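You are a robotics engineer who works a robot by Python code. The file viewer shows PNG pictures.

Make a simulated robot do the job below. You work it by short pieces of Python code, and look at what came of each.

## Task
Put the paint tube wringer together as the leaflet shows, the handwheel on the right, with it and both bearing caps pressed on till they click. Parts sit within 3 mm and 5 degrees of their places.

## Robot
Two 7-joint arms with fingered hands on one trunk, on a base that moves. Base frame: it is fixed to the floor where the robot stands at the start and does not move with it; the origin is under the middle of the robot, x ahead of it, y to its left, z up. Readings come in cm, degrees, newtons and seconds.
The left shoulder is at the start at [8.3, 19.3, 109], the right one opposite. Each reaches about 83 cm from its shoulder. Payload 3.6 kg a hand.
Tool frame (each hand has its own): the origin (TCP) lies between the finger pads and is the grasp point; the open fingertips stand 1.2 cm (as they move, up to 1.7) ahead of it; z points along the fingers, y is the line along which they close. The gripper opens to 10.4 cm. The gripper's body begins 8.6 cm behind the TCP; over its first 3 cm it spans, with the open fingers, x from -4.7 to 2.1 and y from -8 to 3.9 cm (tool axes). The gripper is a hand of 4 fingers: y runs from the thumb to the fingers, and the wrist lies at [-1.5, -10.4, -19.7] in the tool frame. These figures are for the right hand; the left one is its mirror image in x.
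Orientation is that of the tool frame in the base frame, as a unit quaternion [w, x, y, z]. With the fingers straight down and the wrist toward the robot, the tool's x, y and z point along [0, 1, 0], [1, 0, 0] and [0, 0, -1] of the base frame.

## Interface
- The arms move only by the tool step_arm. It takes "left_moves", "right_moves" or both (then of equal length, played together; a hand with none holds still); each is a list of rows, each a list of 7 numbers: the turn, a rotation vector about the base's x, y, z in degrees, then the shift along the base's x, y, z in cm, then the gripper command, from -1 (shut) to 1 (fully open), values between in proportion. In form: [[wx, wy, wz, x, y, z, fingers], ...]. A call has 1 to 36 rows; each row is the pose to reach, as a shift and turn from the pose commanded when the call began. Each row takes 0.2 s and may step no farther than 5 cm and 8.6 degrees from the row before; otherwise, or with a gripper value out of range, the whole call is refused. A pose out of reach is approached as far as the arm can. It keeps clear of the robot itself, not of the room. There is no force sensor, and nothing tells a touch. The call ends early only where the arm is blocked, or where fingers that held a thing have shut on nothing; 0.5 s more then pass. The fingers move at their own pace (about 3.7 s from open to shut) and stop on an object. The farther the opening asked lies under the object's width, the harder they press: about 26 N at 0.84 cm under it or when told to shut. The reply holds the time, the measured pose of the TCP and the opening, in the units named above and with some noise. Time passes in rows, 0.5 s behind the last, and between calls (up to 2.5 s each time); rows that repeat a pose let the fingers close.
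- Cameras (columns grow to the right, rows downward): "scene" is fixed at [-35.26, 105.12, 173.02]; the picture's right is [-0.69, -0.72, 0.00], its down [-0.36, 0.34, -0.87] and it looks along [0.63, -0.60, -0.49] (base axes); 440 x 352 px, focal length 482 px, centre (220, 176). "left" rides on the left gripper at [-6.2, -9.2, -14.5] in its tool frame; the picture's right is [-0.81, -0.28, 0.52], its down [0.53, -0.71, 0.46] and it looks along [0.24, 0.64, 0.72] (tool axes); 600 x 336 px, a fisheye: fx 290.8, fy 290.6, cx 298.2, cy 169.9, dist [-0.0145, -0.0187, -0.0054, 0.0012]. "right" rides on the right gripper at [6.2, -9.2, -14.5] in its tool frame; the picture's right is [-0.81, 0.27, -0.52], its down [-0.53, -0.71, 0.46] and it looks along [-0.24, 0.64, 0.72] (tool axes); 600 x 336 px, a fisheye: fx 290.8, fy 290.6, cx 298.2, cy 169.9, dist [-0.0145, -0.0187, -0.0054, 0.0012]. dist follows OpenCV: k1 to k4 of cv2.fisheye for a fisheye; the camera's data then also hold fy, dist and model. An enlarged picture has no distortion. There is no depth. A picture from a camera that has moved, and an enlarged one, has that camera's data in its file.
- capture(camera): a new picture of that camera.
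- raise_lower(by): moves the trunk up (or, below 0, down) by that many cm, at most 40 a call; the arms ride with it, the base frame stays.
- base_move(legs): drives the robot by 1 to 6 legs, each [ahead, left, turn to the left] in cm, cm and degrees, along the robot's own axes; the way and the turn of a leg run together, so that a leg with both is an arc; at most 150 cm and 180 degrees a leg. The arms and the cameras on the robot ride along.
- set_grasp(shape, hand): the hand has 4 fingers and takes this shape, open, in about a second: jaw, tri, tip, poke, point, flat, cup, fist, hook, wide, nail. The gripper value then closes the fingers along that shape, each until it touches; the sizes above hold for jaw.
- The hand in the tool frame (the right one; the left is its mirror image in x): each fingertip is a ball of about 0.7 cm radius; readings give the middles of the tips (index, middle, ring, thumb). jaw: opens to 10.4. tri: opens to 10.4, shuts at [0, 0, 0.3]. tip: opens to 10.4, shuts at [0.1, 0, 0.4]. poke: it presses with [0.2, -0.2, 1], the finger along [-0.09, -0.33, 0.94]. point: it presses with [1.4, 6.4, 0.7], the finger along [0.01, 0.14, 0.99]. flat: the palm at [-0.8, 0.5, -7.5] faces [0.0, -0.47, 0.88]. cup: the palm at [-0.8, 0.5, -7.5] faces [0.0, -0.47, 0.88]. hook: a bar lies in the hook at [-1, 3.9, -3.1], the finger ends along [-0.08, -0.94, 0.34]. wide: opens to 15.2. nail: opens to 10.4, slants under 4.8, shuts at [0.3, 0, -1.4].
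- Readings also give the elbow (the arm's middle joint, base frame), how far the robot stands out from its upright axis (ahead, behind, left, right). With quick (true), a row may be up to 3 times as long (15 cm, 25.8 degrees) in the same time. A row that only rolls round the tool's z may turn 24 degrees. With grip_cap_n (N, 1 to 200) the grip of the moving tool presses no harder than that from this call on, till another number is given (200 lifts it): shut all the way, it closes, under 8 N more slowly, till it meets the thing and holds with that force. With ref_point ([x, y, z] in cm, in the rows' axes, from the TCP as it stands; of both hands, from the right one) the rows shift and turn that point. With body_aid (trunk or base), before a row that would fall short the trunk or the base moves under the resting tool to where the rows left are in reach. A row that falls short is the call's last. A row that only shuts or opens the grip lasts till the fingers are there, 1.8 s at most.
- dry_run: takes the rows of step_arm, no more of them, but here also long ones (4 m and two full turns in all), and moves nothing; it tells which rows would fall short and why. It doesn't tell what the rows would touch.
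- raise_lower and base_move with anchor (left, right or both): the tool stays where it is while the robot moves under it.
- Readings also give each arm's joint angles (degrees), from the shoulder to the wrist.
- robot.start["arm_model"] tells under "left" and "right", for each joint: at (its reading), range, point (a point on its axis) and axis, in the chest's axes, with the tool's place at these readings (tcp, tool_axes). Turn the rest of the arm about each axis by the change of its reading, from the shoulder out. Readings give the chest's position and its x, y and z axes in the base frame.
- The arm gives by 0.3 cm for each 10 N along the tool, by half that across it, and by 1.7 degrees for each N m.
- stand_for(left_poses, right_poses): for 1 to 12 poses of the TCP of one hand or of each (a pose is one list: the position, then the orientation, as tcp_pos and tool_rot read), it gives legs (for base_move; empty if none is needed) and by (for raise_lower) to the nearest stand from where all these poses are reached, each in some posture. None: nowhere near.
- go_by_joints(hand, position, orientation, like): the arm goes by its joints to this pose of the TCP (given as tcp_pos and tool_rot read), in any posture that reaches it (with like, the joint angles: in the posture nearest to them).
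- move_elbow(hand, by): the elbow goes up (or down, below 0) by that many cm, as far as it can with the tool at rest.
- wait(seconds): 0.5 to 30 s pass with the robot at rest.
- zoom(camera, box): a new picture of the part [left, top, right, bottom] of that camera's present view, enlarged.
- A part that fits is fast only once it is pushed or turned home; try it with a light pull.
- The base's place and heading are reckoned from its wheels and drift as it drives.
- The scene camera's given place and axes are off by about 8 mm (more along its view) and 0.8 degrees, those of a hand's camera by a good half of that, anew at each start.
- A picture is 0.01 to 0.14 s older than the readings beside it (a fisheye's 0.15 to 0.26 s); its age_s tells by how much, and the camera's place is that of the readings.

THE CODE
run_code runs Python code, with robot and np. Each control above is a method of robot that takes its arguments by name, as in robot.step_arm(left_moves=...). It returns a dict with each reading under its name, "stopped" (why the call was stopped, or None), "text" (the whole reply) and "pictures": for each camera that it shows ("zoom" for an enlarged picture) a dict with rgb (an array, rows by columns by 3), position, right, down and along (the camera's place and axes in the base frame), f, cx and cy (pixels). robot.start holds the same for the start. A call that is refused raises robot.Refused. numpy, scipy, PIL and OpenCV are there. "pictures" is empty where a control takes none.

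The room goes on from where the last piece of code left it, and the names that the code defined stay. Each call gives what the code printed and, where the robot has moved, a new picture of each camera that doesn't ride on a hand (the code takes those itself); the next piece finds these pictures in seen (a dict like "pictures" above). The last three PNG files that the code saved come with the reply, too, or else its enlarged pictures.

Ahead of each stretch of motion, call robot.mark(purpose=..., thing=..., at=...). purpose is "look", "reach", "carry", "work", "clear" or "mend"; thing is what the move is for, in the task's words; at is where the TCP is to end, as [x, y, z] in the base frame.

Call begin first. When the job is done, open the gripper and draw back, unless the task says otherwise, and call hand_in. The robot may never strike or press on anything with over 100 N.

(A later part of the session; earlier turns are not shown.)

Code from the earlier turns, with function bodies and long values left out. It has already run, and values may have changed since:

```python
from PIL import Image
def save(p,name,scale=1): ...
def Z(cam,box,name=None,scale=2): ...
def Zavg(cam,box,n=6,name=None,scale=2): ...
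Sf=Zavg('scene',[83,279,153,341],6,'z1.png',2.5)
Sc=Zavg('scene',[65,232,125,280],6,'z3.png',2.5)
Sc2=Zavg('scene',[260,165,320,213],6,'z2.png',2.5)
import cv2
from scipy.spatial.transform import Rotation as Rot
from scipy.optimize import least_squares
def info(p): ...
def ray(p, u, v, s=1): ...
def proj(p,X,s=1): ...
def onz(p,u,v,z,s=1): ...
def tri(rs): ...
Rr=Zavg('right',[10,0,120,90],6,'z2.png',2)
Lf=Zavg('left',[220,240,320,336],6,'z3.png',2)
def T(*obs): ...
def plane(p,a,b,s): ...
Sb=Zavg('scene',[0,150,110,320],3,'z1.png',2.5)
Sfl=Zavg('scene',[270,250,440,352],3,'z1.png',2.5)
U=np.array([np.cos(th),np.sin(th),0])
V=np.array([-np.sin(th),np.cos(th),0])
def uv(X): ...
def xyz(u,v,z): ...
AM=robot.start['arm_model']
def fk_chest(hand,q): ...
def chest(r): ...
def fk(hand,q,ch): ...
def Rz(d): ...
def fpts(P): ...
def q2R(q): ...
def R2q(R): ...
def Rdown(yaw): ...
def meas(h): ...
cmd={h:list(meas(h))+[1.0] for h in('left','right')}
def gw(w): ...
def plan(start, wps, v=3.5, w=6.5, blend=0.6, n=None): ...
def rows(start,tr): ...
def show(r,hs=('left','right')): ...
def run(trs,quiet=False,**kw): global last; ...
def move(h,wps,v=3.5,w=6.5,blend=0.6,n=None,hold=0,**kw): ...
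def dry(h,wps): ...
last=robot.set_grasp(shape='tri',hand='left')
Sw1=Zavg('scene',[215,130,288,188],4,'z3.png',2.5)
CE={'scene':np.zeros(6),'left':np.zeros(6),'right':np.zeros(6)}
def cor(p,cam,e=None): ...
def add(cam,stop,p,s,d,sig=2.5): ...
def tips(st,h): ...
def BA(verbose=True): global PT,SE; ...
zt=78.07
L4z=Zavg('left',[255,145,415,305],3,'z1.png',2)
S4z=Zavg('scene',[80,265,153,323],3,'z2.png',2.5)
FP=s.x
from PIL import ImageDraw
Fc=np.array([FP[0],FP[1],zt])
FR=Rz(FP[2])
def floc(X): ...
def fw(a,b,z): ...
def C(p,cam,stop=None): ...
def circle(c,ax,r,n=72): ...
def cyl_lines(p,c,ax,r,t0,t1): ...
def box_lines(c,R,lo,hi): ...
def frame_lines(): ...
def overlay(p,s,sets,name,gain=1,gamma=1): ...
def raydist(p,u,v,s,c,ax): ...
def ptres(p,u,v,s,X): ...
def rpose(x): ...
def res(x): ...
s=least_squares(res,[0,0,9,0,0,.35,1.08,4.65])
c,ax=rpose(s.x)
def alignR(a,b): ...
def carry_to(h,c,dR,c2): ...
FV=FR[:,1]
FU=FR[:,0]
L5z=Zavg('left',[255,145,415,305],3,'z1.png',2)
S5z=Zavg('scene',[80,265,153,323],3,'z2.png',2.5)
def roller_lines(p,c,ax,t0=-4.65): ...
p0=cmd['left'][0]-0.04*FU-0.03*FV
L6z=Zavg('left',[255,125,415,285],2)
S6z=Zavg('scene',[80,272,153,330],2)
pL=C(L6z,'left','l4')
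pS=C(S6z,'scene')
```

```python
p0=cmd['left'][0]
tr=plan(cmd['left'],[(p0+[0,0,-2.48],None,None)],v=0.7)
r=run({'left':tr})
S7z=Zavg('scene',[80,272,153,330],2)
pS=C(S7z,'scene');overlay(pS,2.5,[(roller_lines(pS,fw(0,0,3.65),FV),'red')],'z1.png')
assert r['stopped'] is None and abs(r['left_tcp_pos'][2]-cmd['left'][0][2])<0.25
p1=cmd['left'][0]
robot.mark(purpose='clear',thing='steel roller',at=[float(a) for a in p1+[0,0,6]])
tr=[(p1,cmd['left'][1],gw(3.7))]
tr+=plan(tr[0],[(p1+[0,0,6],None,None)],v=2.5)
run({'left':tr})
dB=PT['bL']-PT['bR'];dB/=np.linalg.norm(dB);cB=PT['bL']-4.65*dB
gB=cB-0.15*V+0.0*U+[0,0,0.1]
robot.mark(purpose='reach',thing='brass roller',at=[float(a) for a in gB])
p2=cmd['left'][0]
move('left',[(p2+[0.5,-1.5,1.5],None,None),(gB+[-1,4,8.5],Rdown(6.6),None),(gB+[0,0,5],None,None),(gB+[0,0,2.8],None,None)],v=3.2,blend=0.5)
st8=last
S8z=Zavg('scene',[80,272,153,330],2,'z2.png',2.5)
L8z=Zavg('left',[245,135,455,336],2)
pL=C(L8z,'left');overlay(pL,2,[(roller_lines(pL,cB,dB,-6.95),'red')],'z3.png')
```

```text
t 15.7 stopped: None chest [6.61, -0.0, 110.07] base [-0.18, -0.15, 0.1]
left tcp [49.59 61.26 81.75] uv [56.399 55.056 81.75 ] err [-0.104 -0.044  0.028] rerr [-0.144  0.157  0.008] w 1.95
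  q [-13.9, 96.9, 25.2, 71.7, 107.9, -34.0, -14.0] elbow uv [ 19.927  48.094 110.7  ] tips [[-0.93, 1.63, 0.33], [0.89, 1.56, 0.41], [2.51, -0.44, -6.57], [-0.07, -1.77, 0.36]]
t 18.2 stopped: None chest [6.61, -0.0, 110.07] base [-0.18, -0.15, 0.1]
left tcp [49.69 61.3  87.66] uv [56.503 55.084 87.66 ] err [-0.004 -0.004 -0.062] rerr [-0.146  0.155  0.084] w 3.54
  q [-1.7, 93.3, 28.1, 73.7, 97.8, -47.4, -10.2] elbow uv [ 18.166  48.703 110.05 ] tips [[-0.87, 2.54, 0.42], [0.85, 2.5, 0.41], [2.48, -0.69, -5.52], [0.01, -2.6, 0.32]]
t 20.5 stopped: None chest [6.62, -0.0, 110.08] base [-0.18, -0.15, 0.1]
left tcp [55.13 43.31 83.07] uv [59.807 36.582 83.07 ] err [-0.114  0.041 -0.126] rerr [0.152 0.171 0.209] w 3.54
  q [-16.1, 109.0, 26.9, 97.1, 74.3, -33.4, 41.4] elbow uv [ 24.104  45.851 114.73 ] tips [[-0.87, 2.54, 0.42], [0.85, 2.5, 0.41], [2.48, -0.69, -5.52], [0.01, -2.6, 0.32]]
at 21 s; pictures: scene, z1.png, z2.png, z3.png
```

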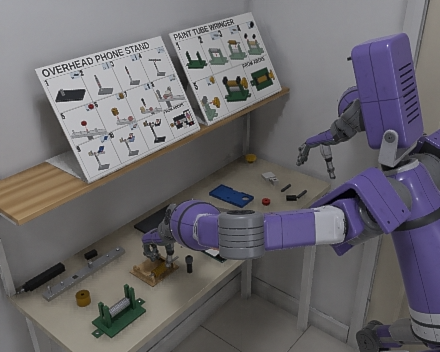

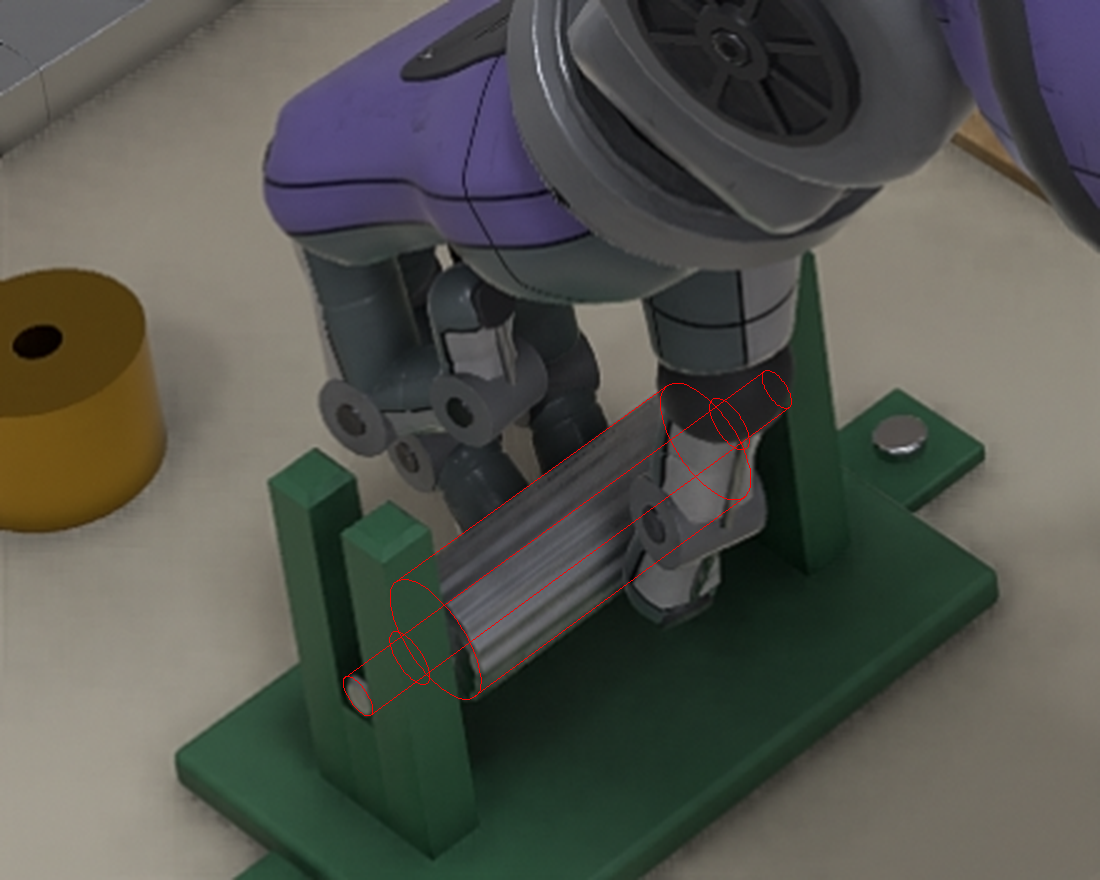

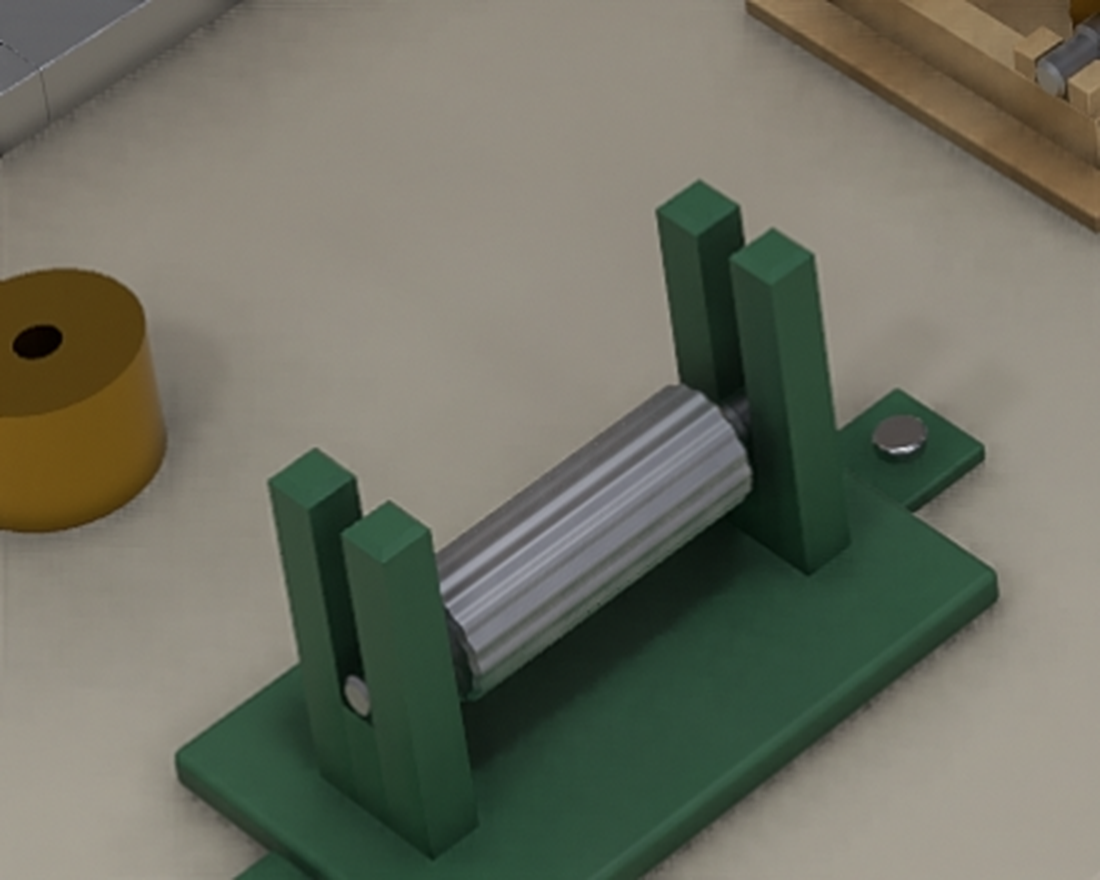

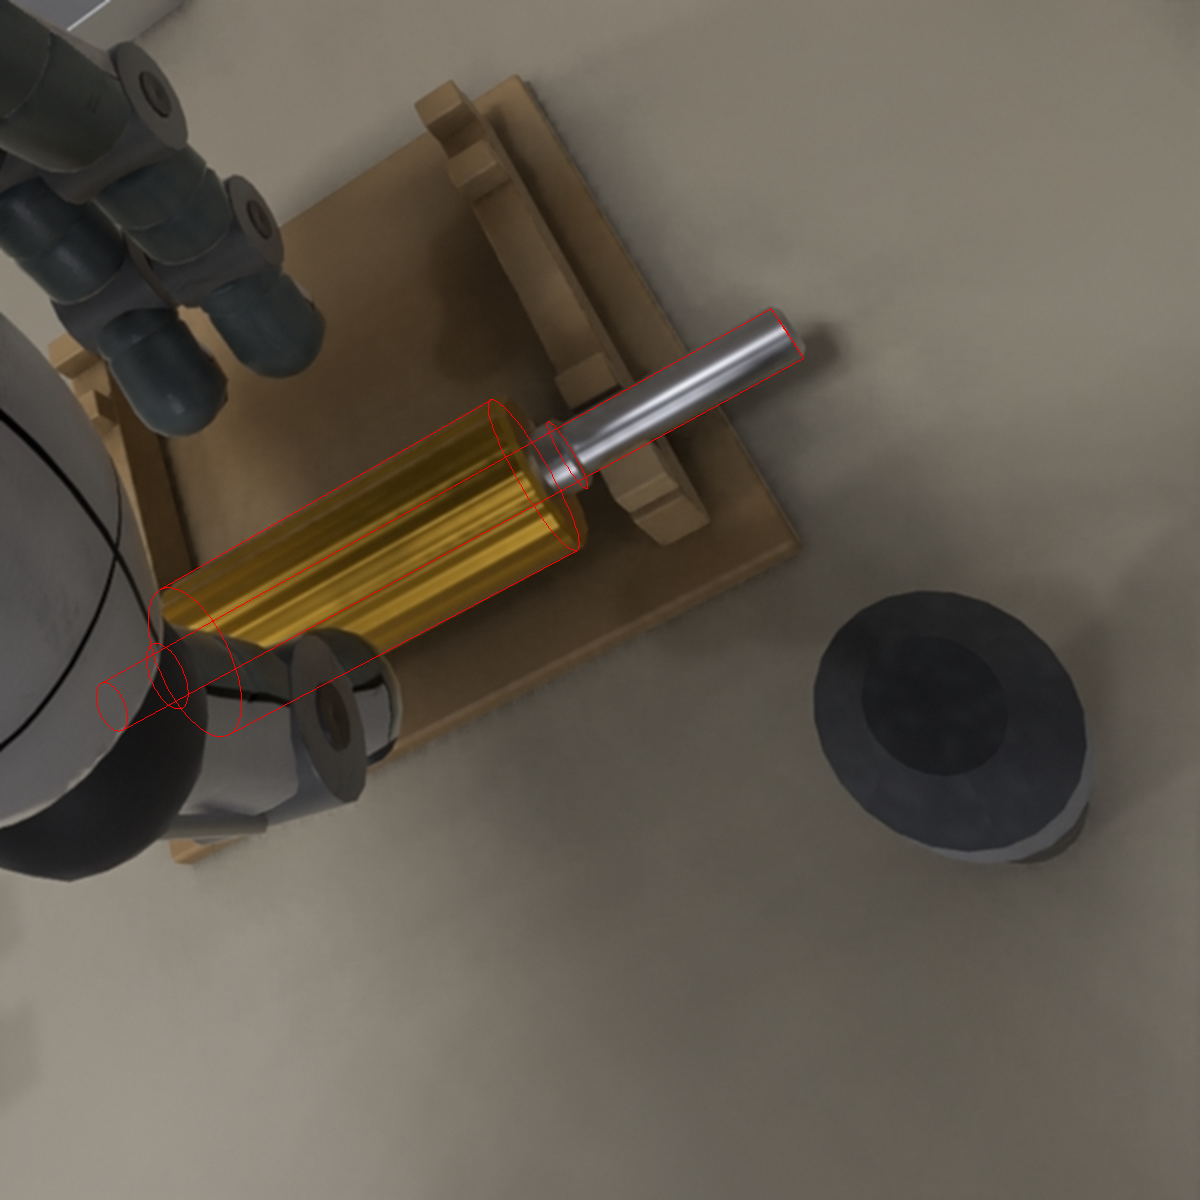

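```python
tr=plan(cmd['left'],[(gB+0.04*U,None,gw(3.5))],v=1.5)
tr+=[(tr[-1][0],tr[-1][1],-1)]*2
r=run({'left':tr},grip_cap_n=13)
assert 1.5<r['left_gripper_width']<2.5
robot.mark(purpose='carry',thing='brass roller',at=[float(a) for a in fw(0,-0.15,6.05)])
p0=cmd['left'][0]
tgt,Rt,_=carry_to('left',cB,Rz(0.4),fw(0,0,8.65))
r=move('left',[(p0+[0,0,5.5],None,None),(p0+[-1.5,3.5,8.5],None,None),(tgt+[0.5,-1.5,2.0],Rt,None),(tgt,None,None)],v=3,blend=0.5)
L9z=Zavg('left',[255,135,425,305],3,'z1.png',2)
S9z=Zavg('scene',[80,265,153,323],3,'z2.png',2.5)
```

```text
t 23.4 stopped: None chest [6.62, -0.0, 110.08] base [-0.18, -0.15, 0.1]
left tcp [55.22 43.31 80.33] uv [59.896 36.572 80.33 ] err [-0.064  0.037 -0.066] rerr [0.153 0.171 0.295] w 1.86
  q [-21.4, 110.6, 26.8, 95.6, 70.4, -28.8, 46.0] elbow uv [ 25.186  45.291 113.99 ] tips [[-0.89, 1.57, 0.31], [0.84, 1.58, 0.33], [2.51, -0.72, -6.17], [0.0, -1.83, 0.33]]
t 26.3 stopped: None chest [6.62, 0.02, 110.08] base [-0.18, -0.15, 0.1]
left tcp [49.45 61.68 86.86] uv [56.309 55.489 86.86 ] err [-0.181 -0.06   0.04 ] rerr [-0.096  0.238  0.218] w 1.84
  q [-3.9, 95.1, 26.0, 69.7, 107.3, -45.0, -15.7] elbow uv [ 18.459  48.196 110.6  ] tips [[-0.89, 1.57, 0.31], [0.93, 1.66, 0.46], [2.53, -0.46, -6.68], [0.0, -1.83, 0.33]]
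at 26 s; pictures: scene, z1.png, z2.png
```

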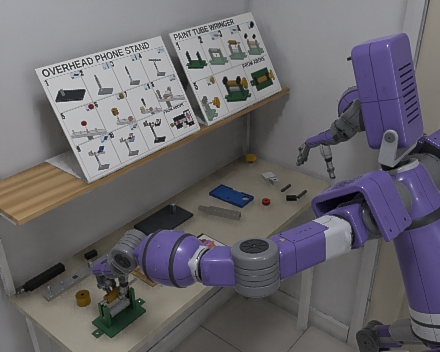

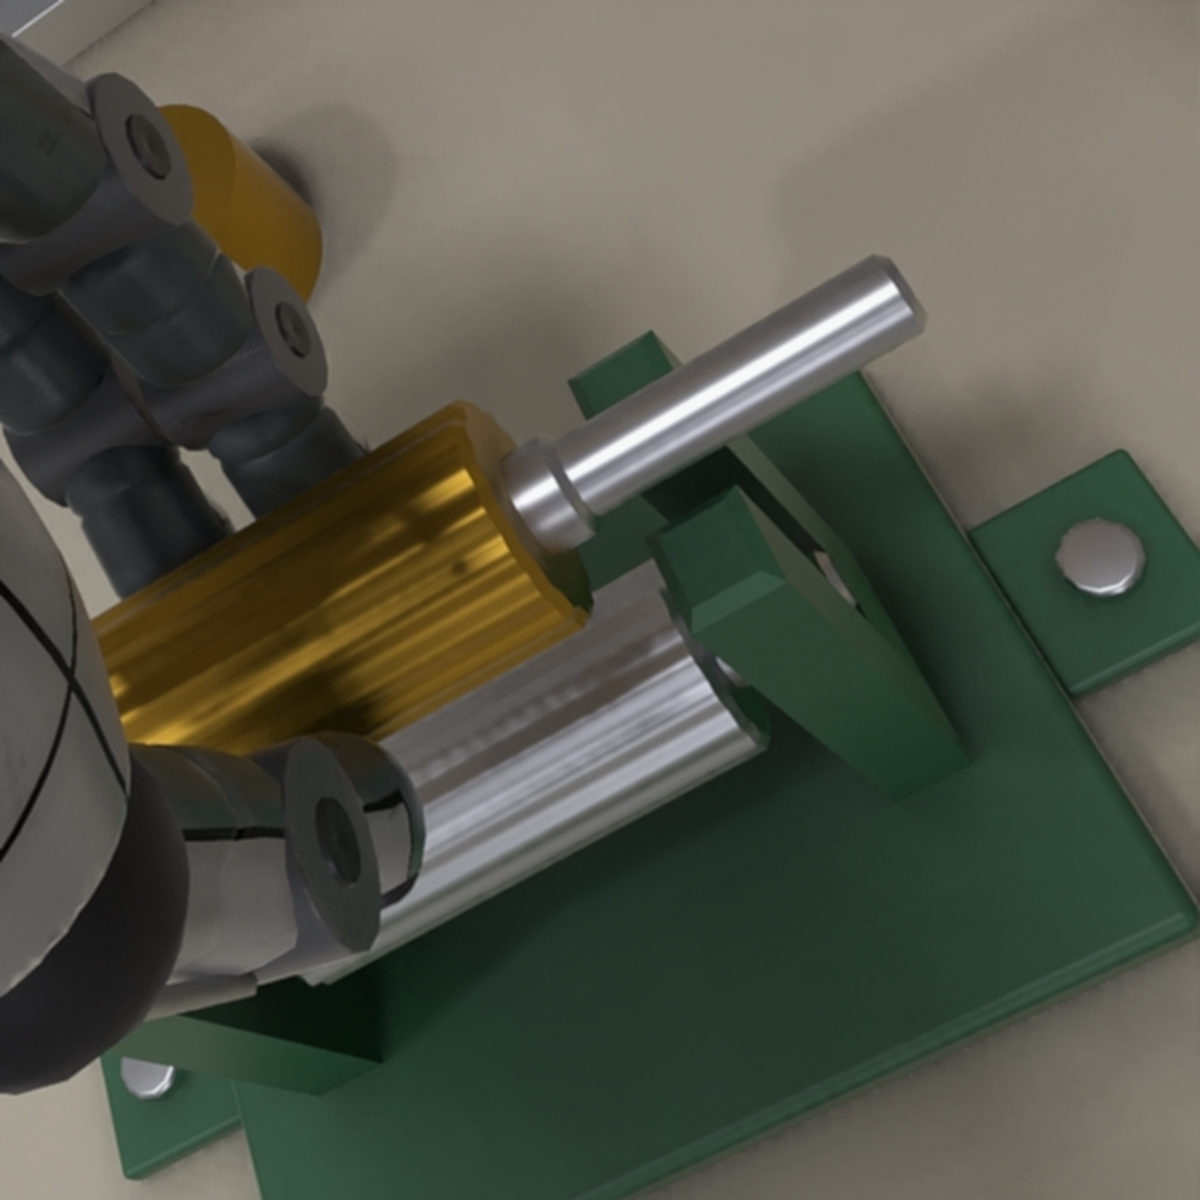

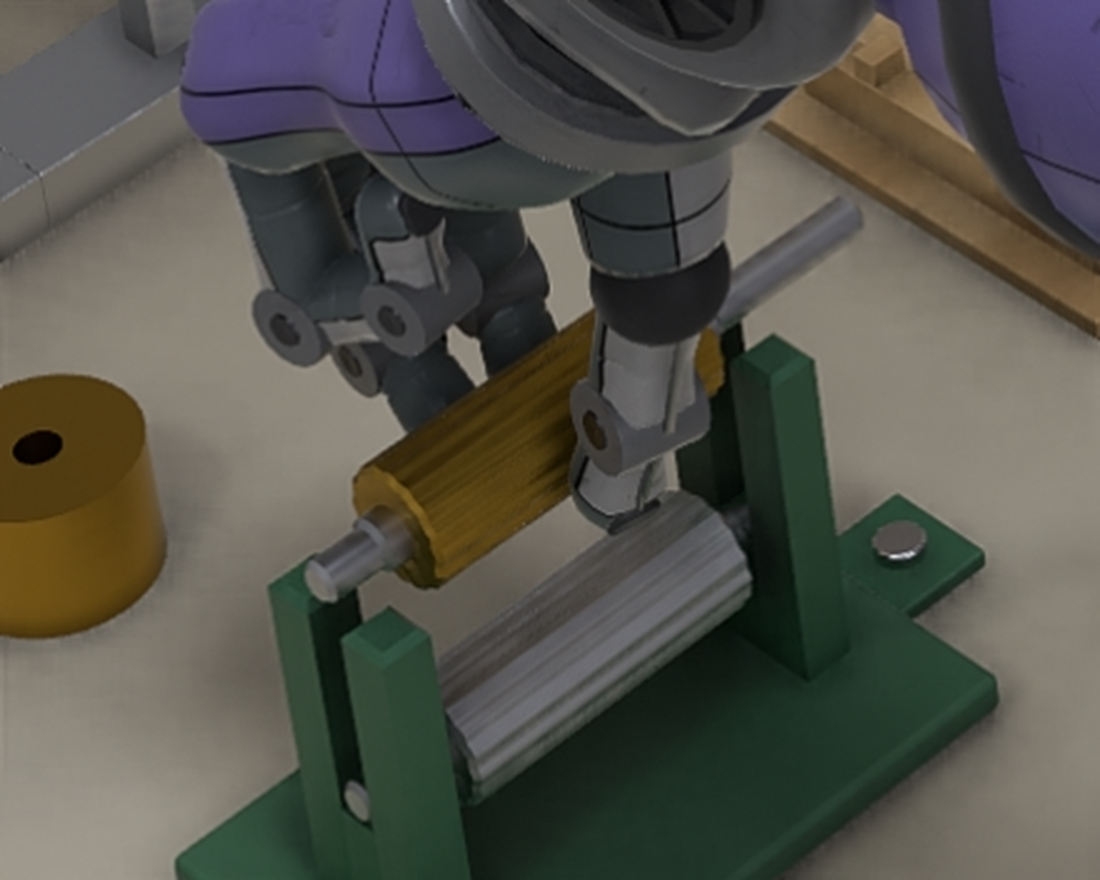

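```python
FPT={k:fw(*v) for k,v in fpts(FP[3:]).items()}
for k in('scR','tabRB','tabRF','tabLF','tFL','tFR','tBL','tBR','wh','boomFR'): FPT[k]=PT[k]
def reg(p,cam,s,obs,sp=0.08,sr=0.12,px=2.0):
    X=np.array([FPT[k] for k in obs]);O=np.array(list(obs.values()),float)
    f=lambda e:np.r_[((proj(cor(p,cam,CE[cam]+e),X,s)-O)/px).ravel(),e/[sp,sp,sp,sr,sr,sr]]
    o=least_squares(f,np.zeros(6));print('reg',o.x,'px rms',np.std(o.fun[:-6])*px)
    return cor(p,cam,CE[cam]+o.x)
pL=reg(L9z,'left',2,{'R_front_top_bo':(736,485),'R_front_top_fo':(786,581),'R_front_top_fi':(693,633),'R_front_top_bi':(646,539),'R_back_top_bo':(651,330),'R_back_top_bi':(568,383),'R_foot_fo':(970,762),'R_foot_fi':(896,802),'L_foot_fi':(383,1062),'L_foot_fo':(318,1096),'scR':(1099,553)})
pS=C(S9z,'scene')
def res(x):
    c,ax=rpose(x);ra,rb,hl=x[5:]
    r=[raydist(pL,u,v,2,c,ax)-ra for u,v in[(570,431),(860,261),(620,506),(910,340)]]
    r+=[(raydist(pL,u,v,2,c,ax)-rb)*.6 for u,v in[(100,617),(445,408),(400,730),(570,635)]]
    r+=[(raydist(pS,u,v,2.5,c,ax)-rb)*.5 for u,v in[(390,449),(580,320),(470,563),(565,498)]]
    r+=[raydist(pS,u,v,2.5,c,ax)-ra for u,v in[(740,264),(830,202),(750,311),(850,240)]]
    return np.r_[r,ptres(pL,905,290,2,c-hl*ax),ptres(pS,321,582,2.5,c+4.65*ax),ptres(pL,569,484,2,c-3.55*ax)*.7,(hl-6.95)*.5]
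s=least_squares(res,[0,0,9,0,0,.35,1.08,6.95]);print(s.x,s.fun)
c,ax=rpose(s.x)
overlay(pL,2,[(frame_lines(),'yellow'),(roller_lines(pL,c,ax,-6.95),'red')],'z1.png')
overlay(pS,2.5,[(roller_lines(pS,c,ax,-6.95),'red')],'z2.png')
```

```text
reg [-0.113  0.035 -0.031  0.087  0.012  0.287] px rms 1.6360215583267568
[-0.128  0.049  8.731  0.115  0.563  0.39   1.169  6.972] [ 0.018  0.016  0.009  0.006 -0.001  0.004  0.007  0.004 -0.002 -0.011 -0.008  0.006 -0.011 -0.016 -0.003 -0.018 -0.005  0.005 -0.003  0.001 -0.003
  0.002  0.005  0.001  0.003  0.011]
at 26 s; pictures: z1.png, z2.png
```

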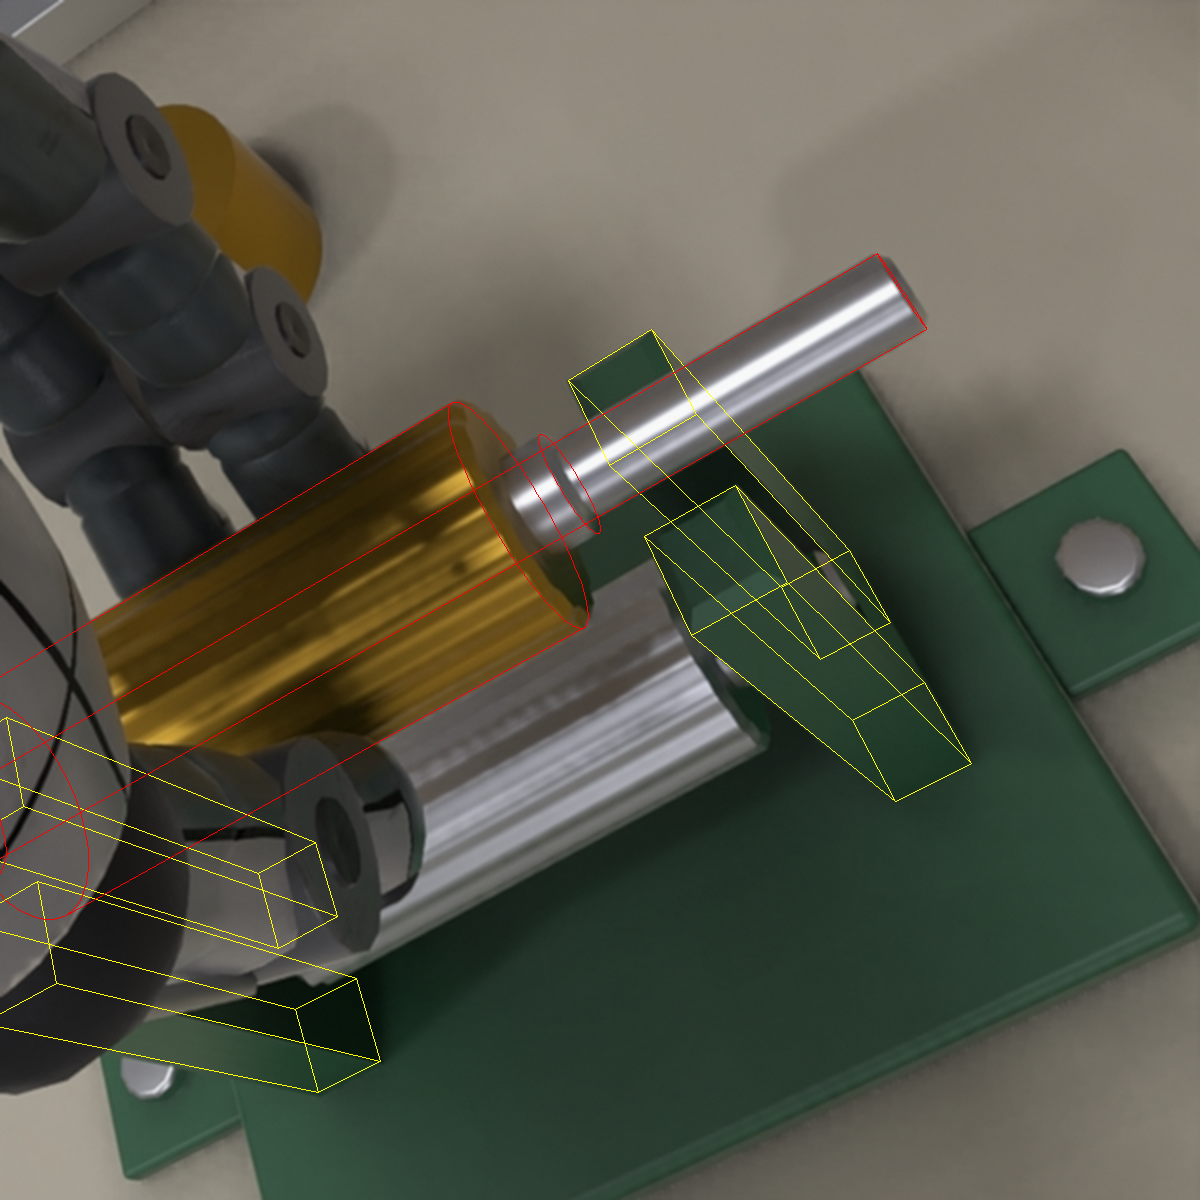

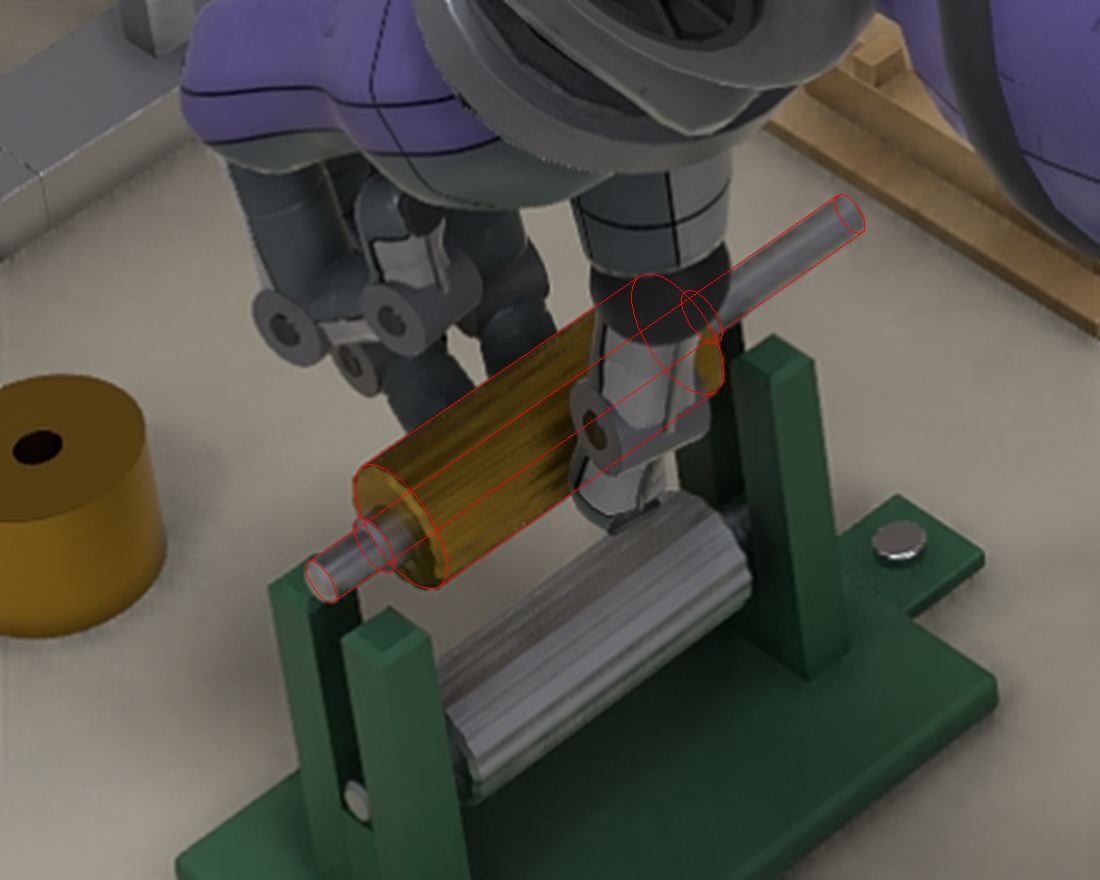

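```python
dR=alignR(ax,FV)
r=move('left',[carry_to('left',c,dR,fw(-0.02,0,8.35)),carry_to('left',c,dR,fw(-0.02,0,6.08))],v=0.45,w=2,blend=0.3)
L10z=Zavg('left',[255,115,425,285],2)
S10z=Zavg('scene',[80,272,153,330],2)
pL=C(L10z,'left');pS=C(S10z,'scene')
overlay(pL,2,[(frame_lines(),'yellow'),(roller_lines(pL,fw(0,0,6.0),FV,-6.95),'red')],'z1.png')
overlay(pS,2.5,[(roller_lines(pS,fw(0,0,6.0),FV,-6.95),'red')],'z2.png')
```

```text
t 28.3 stopped: None chest [6.63, 0.02, 110.08] base [-0.18, -0.15, 0.1]
left tcp [49.69 61.74 84.19] uv [56.554 55.521 84.19 ] err [-0.054  0.037  0.019] rerr [ 0.169 -0.201  0.248] w 1.79
  q [-10.0, 96.7, 25.1, 68.5, 113.6, -39.1, -18.8] elbow uv [ 19.346  48.202 110.51 ] tips [[-0.89, 1.57, 0.31], [0.88, 1.57, 0.37], [2.53, -0.46, -6.68], [0.0, -1.83, 0.33]]
at 28 s; pictures: scene, z1.png, z2.png
```

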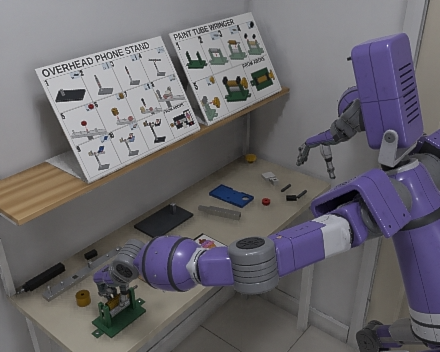

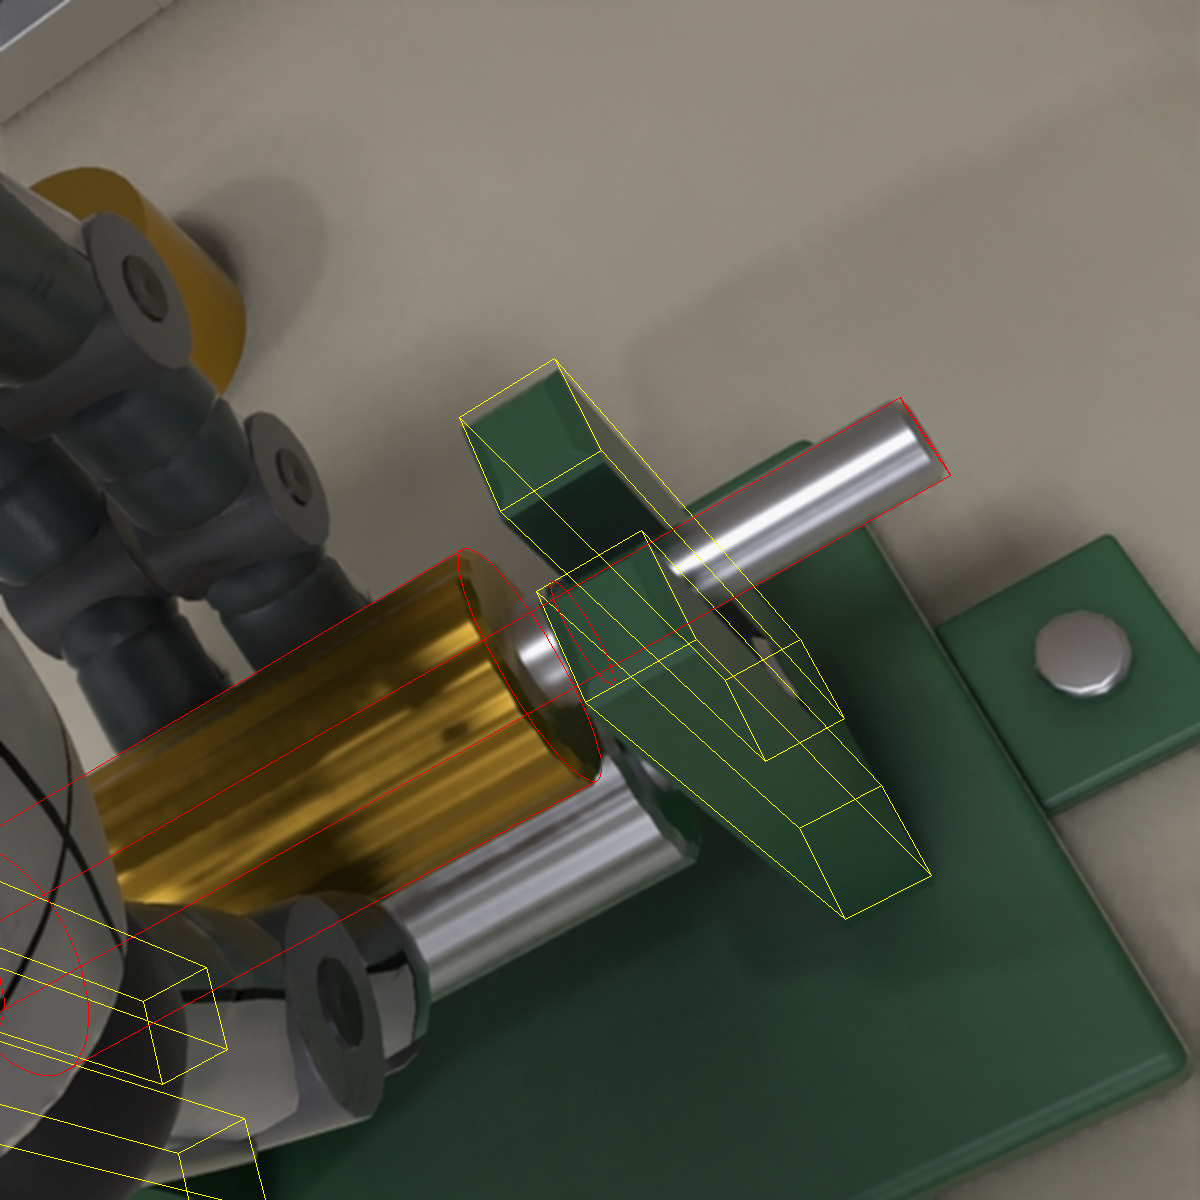

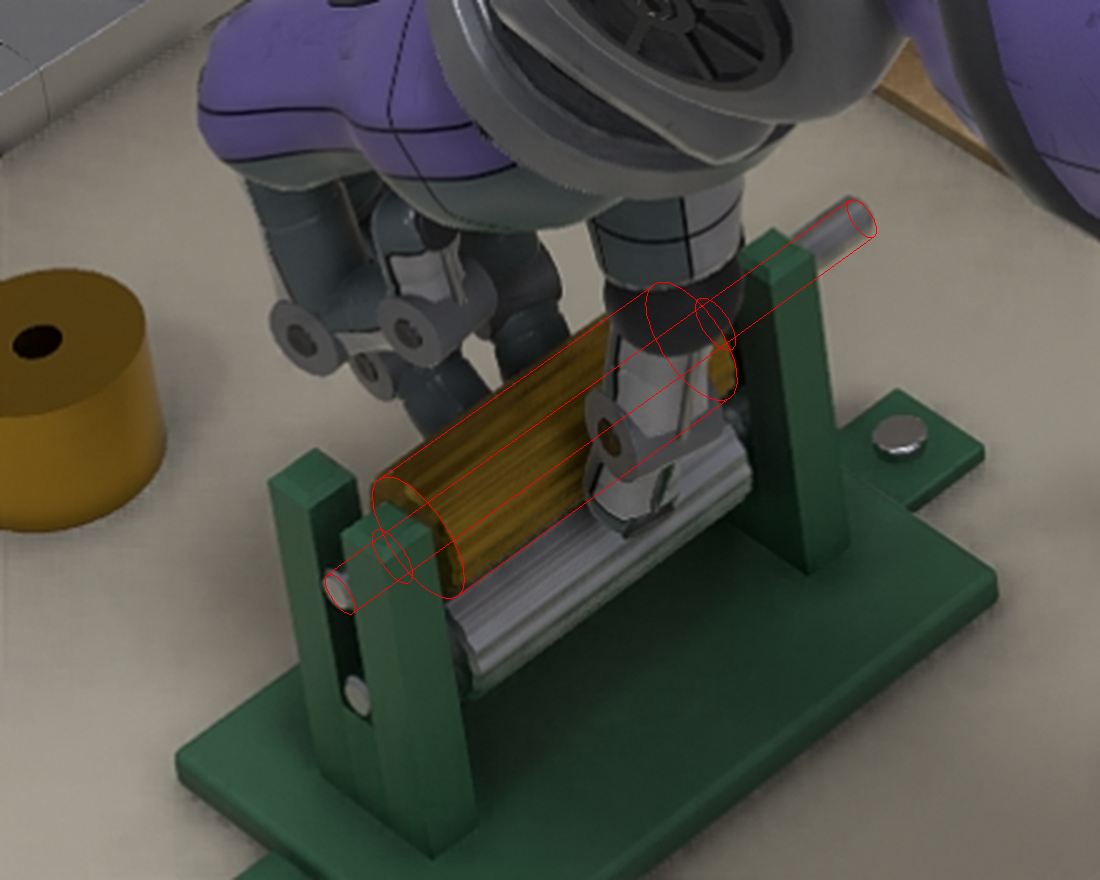

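```python
p=C(Lf,'left','l0')
print('back floor',[uv(onz(p,u,v,0,2)) for u,v in[(0,1160),(155,1050)]])
p=C(Sfl,'scene');print('right floor',[uv(onz(p,u,v,0,2.5)) for u,v in[(10,565),(262,703),(492,823),(215,750),(175,728),(243,718)]])
p=C(Sc,'scene');print('back edge',[uv(onz(p,u,v,zt,2.5)) for u,v in[(0,510),(860,0)]],uv(onz(C(Rr,'right'),900,860,zt,2)))
print('boom back',[uv(onz(p,u,v,79.38,2.5)) for u,v in[(217,738),(988,253)]],'peg',uv(onz(p,467,668,79.38,2.5)))
p=C(Sw1,'scene');print('corner',[uv(onz(p,u,v,zt,2.5)) for u,v in[(0,630),(425,380),(1100,582),(620,410)]],uv(PT['wheel']),uv(PT['cap1']),uv(PT['cap2']))
print('front edge',uv(onz(C(Sf,'scene'),1100,680,zt,2.5)),uv(onz(C(Sc2,'scene'),1100,512,zt,2.5)))
print('shelf',uv(PT['shT']),uv(PT['shB']),uv(onz(C(Sb,'scene'),99,366,111.8,2.5)))
Sc1b=Zavg('scene',[60,226,133,284],8); Sc2b=Zavg('scene',[255,165,328,223],8)
Rc1=Zavg('right',[80,0,130,20],8); print(proj(C(Rc1,'right'),PT['cap1'],2))
def crop(p,s,center,half,name,gamma=0.6,k=None,sets=()):
    # crop around center (px at scale s); returns picture dict (use scale 1)
    cx,cy=(np.array(center)+0.5)/s-0.5; h=half/s; k=k or 450/h
    M=np.array([[k,0,450-k*cx],[0,k,450-k*cy]])
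    im=cv2.warpAffine(np.asarray(p['rgb'],np.float32),M,(900,900),flags=cv2.INTER_CUBIC)
    q=dict(p);q['rgb']=np.clip(im,0,255);q['f']=p['f']*k;q['cx']=k*p['cx']+M[0,2];q['cy']=k*p['cy']+M[1,2]
    if name: overlay(q,1,sets,name,gamma=gamma)
    return q
p=C(Sc1b,'scene');c1s=crop(p,1,proj(p,PT['cap1'])[0],70,'z1.png',.5)
p=C(Sc2b,'scene');c2s=crop(p,1,proj(p,PT['cap2'])[0],70,'z2.png',.5)
Sl=Zavg('scene',[0,255,110,352],3,'z3.png',2)
```

```text
back floor [array([ 88.858, 149.665,   0.   ]), array([ 88.905, 138.618,   0.   ])]
right floor [array([ 70.377, -42.221,   0.   ]), array([ 48.333, -42.196,   0.   ]), array([ 30.336, -42.651,   0.   ]), array([ 48.702, -36.23 ,   0.   ]), array([ 52.001, -36.194,   0.   ]), array([ 48.677, -40.089,   0.   ])]
back edge [array([87.917, 50.618, 78.07 ]), array([87.938, 32.241, 78.07 ])] [86.696 39.093 78.07 ]
boom back [array([78.868, 52.613, 79.38 ]), array([78.945, 36.67 , 79.38 ])] peg [77.13  49.045 79.38 ]
corner [array([ 87.609, -20.822,  78.07 ]), array([ 87.529, -39.721,  78.07 ]), array([ 65.924, -41.518,  78.07 ]), array([ 82.064, -41.675,  78.07 ])] [ 80.954 -36.201  80.966] [82.777 44.574 79.619] [ 52.05  -21.807  79.614]
front edge [46.522 51.718 78.07 ] [ 46.256 -32.742  78.07 ]
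shelf [ 68.066 -42.122 111.769] [ 67.707 -41.766 110.4  ] [ 68.161  69.849 111.8  ]
[[617.537 216.887]]
at 28 s; pictures: z1.png, z2.png, z3.png
```

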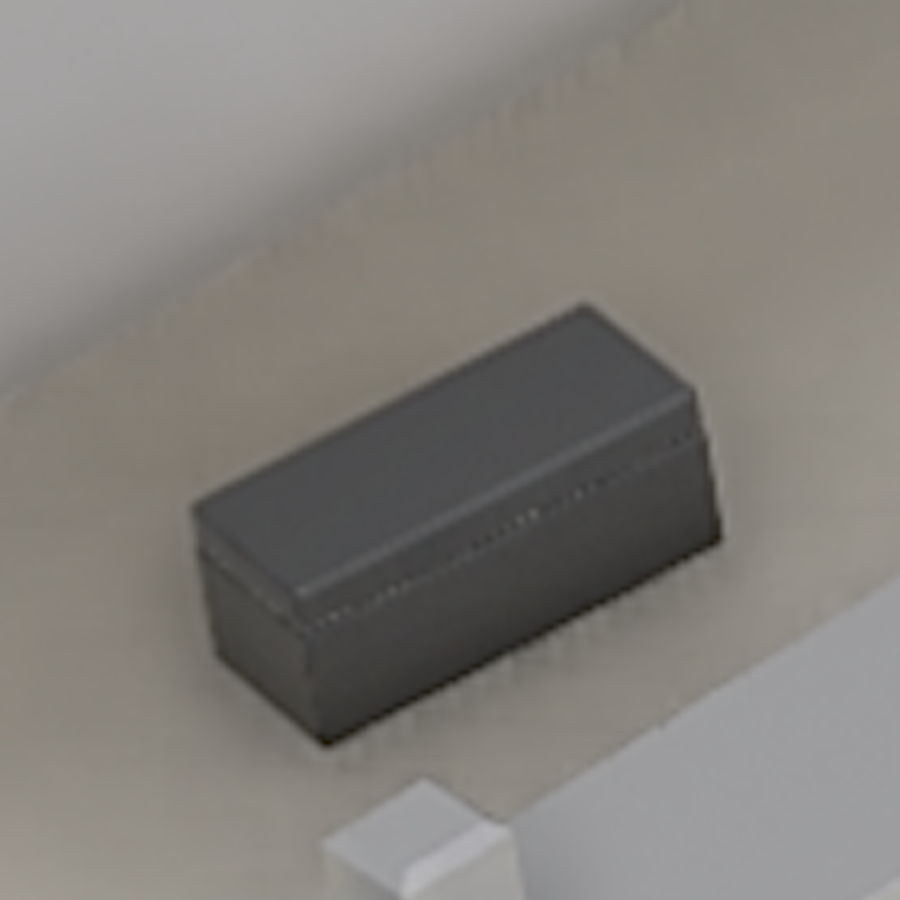

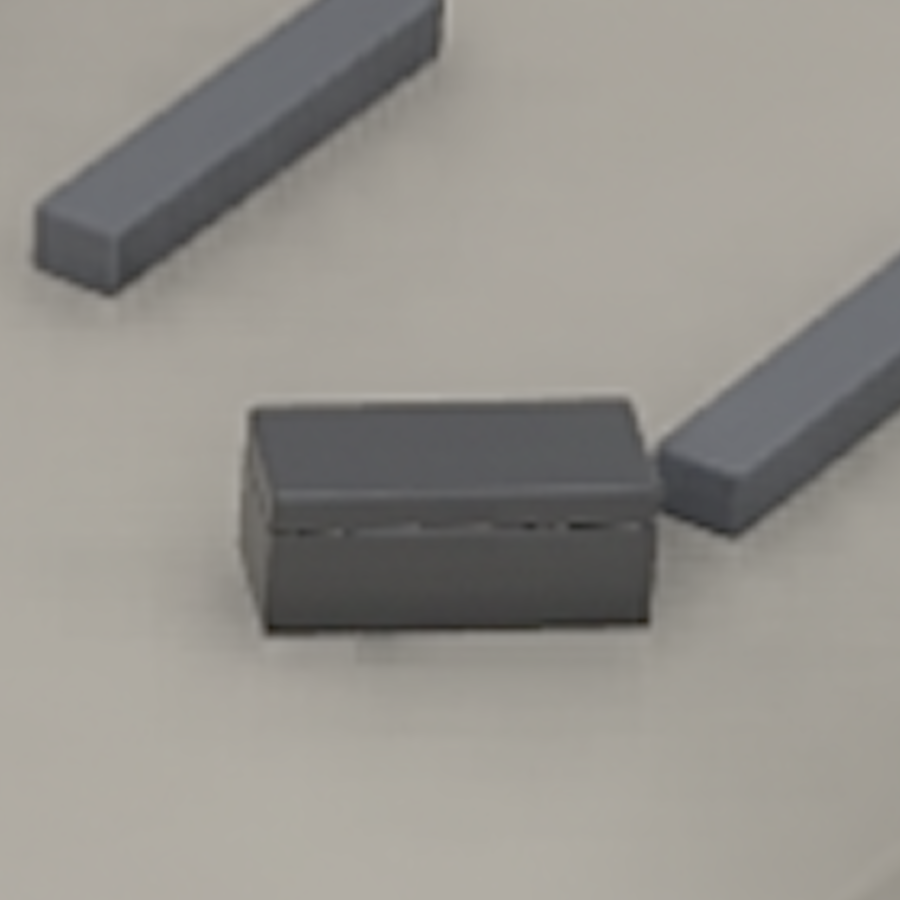

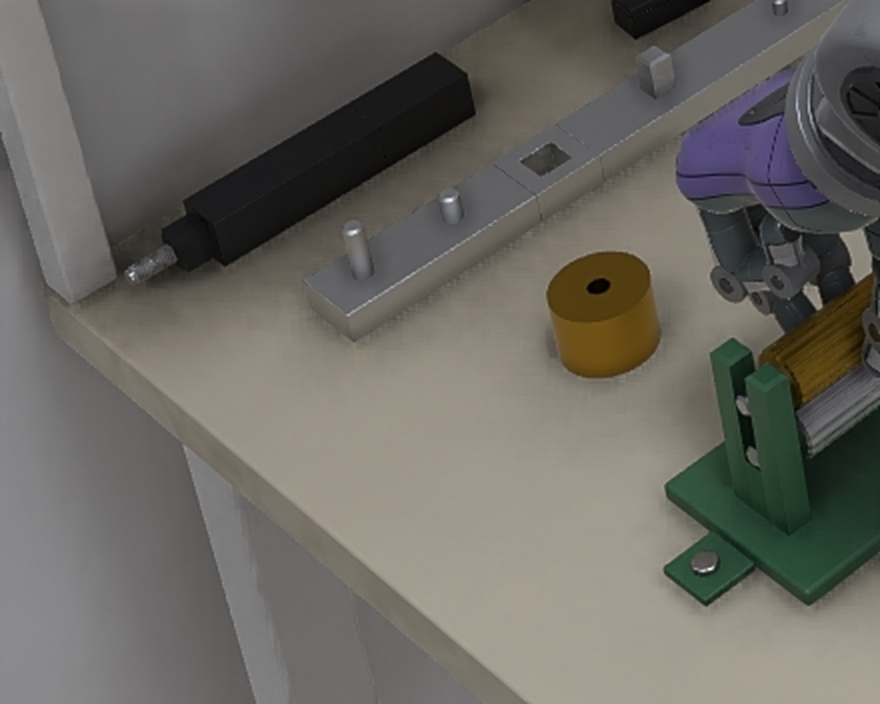

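```python
def capfit(p,obs,x0):
    def f(x):
        R=Rz(x[2]);return np.concatenate([proj(p,R@(np.array(k)*x[3:6])+[x[0],x[1],zt])[0]-v for k,v in obs.items()])
    s=least_squares(f,x0);print(s.x,np.std(s.fun));return s.x
# local x across (pinch direction), y along
k1=capfit(c1s,{(1,1,1):(190,508),(1,-1,1):(584,298),(-1,-1,1):(699,388),(-1,1,1):(300,596),(1,1,0):(214,657),(-1,1,0):(326,749),(-1,-1,0):(723,540)},[77,54,0,.8,1.8,1.6])
k2=capfit(c2s,{(1,1,1):(250,406),(1,-1,1):(631,396),(-1,-1,1):(660,486),(-1,1,1):(273,496),(1,1,0):(239,550),(-1,1,0):(264,636),(-1,-1,0):(651,627)},[54,-15,-41,.8,1.8,1.6])
def ik(h,p,R,ch,q0,ez=None):
    rg=np.array(AM[h]['range'])
    def f(q):
        a,B,pts=fk(h,q,ch)
        return np.r_[a-p,Rot.from_matrix(B@R.T).as_rotvec()*30,(q-q0)*0.0005,0 if ez is None else (pts[3,2]-ez)*0.05]
    s=least_squares(f,np.clip(q0,rg[:,0]+1,rg[:,1]-1),bounds=(rg[:,0],rg[:,1]),max_nfev=60)
    return s.x,np.linalg.norm(s.fun[:6]),fk(h,s.x,ch)[2]
ch0=chest(robot.start)
def chat(x,y,hd=0): return Rz(hd)@ch0[0]+[x,y,0],Rz(hd)@ch0[1]
def Rax(a,d): return Rot.from_rotvec(np.array(a)*np.radians(d)).as_matrix()
yF=FP[2]
def Rwp(yaw,tilt): return Rdown(yaw)@Rax([0,1,0],-tilt)
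print(Rwp(0,35))
Rplace=Rax(FU,90)@Rwp(yF,35);print(Rplace)
poses={'L cap1':('left',np.array([77,53.9,79.5]),Rdown(0)),'L place':('left',fw(0,4.2,8),Rdown(yF-90)),
 'R place':('right',fw(0,-4.2,8),Rdown(yF+90)),'R wheel':('right',PT['wheel']-[0,0,.5],Rwp(-5,35)),'R wplace':('right',fw(0,-7.5,6),Rplace)}
qs={'left':np.array([-15,110,27,85,90,-30,30.]),'right':np.array([-15,110,-27,85,-90,-30,-30.])}
for b in[(12,18,0),(13,22,0),(15,20,0)]:
    print(b)
    for n,(h,p,R) in poses.items():
        best=[]
        for q0 in ([qs[h]] if h=='left' else [qs[h],np.array(robot.start['right_joint angles'])]):
            q,e,pts=ik(h,p,R,chat(*b),q0,105); print('  ',n,q.round(0),round(e,2),'elbow',uv(pts[3]).round(0),'wrist',uv(pts[5]).round(0))
```

```text
[77.111 53.929  1.436  0.816  1.822  1.526] 1.3400143284107495
[ 54.224 -15.622 -41.909   0.783   1.821   1.58 ] 1.1215240828725659
[[ 0.     1.     0.   ]
 [ 0.819  0.    -0.574]
 [-0.574  0.    -0.819]]
[[-0.066  0.993 -0.095]
 [ 0.57   0.116  0.814]
 [ 0.819  0.    -0.574]]
(12, 18, 0)
   L cap1 [-66. 122.  86.  77.  71. -43.  29.] 0.0 elbow [ 46.  57. 106.] wrist [73. 47. 99.]
   L place [ 170.   94. -139.   82.  124.  -90.  -95.] 0.01 elbow [ 29.  66. 107.] wrist [ 58.  70. 106.]
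   R place [-66. 147.  86. 122. -98.  27. 172.] 30.25 elbow [ 45. -21. 104.] wrist [ 52.   7. 102.]
   R place [ 123.  -23.  -98.   72.  -97.   42. -172.] 6.03 elbow [ 49.   8. 109.] wrist [ 53.  36. 105.]
   R wheel [ -63.  145.   76.   44. -131.   50. -153.] 0.0 elbow [ 45. -22. 105.] wrist [ 73. -24.  97.]
   R wheel [ 116.   35. -103.   44. -131.   50. -154.] 0.0 elbow [ 45. -22. 105.] wrist [ 73. -24.  97.]
   R wplace [ -66.  147.   77.  128. -164.   34.  -41.] 23.35 elbow [ 45. -21. 104.] wrist [48.  7. 99.]
   R wplace [ 130.  -23. -121.   92. -164.   49.   -1.] 0.67 elbow [ 49.   8. 111.] wrist [46. 32. 95.]
(13, 22, 0)
   L cap1 [-66. 123.  86.  84.  63. -46.  39.] 0.0 elbow [ 48.  61. 106.] wrist [73. 47. 99.]
   L place [ 170.   99. -135.   94.  120.  -89.  -86.] 0.0 elbow [ 29.  69. 105.] wrist [ 58.  70. 106.]
   R place [-66. 147.  87. 123. -97.  29. 172.] 26.57 elbow [ 47. -17. 104.] wrist [ 53.  11. 102.]
   R place [ 128.  -22. -101.   75.  -90.   40. -172.] 3.91 elbow [ 51.  11. 111.] wrist [ 54.  40. 105.]
   R wheel [ -64.  142.   76.   43. -129.   46. -157.] 0.0 elbow [ 45. -20. 105.] wrist [ 73. -24.  97.]
   R wheel [ 116.   39. -103.   43. -129.   47. -158.] 0.0 elbow [ 45. -20. 105.] wrist [ 73. -24.  97.]
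   R wplace [ -66.  147.   77.  129. -164.   36.  -40.] 19.68 elbow [ 47. -17. 104.] wrist [49. 11. 98.]
   R wplace [ 135.  -20. -123.  102. -164.   53.    3.] 1.59 elbow [ 51.  10. 113.] wrist [46. 32. 96.]
(15, 20, 0)
   L cap1 [-66. 118.  85.  88.  63. -45.  38.] 0.0 elbow [ 48.  60. 106.] wrist [73. 47. 99.]
   L place [ 160.  102. -125.   93.  120.  -92.  -89.] 0.0 elbow [ 29.  67. 105.] wrist [ 58.  70. 106.]
   R place [-66. 147.  86. 124. -97.  28. 172.] 28.36 elbow [ 49. -20. 104.] wrist [ 54.   9. 102.]
   R place [ 123.  -23.  -97.   75.  -95.   44. -172.] 3.77 elbow [ 52.  10. 109.] wrist [ 55.  38. 105.]
   R wheel [ -65.  136.   80.   57. -137.   54. -150.] 0.0 elbow [ 45. -24. 105.] wrist [ 73. -24.  97.]
   R wheel [ 115.   44.  -99.   57. -137.   54. -151.] 0.0 elbow [ 45. -24. 105.] wrist [ 73. -24.  97.]
   R wplace [ -66.  147.   77.  131. -164.   36.  -40.] 21.72 elbow [ 49. -20. 104.] wrist [50.  9. 99.]
   R wplace [ 133.  -23. -122.  100. -164.   55.    3.] 1.0 elbow [ 52.   9. 112.] wrist [46. 32. 95.]
at 28 s; pictures: none, as the robot has not moved
```

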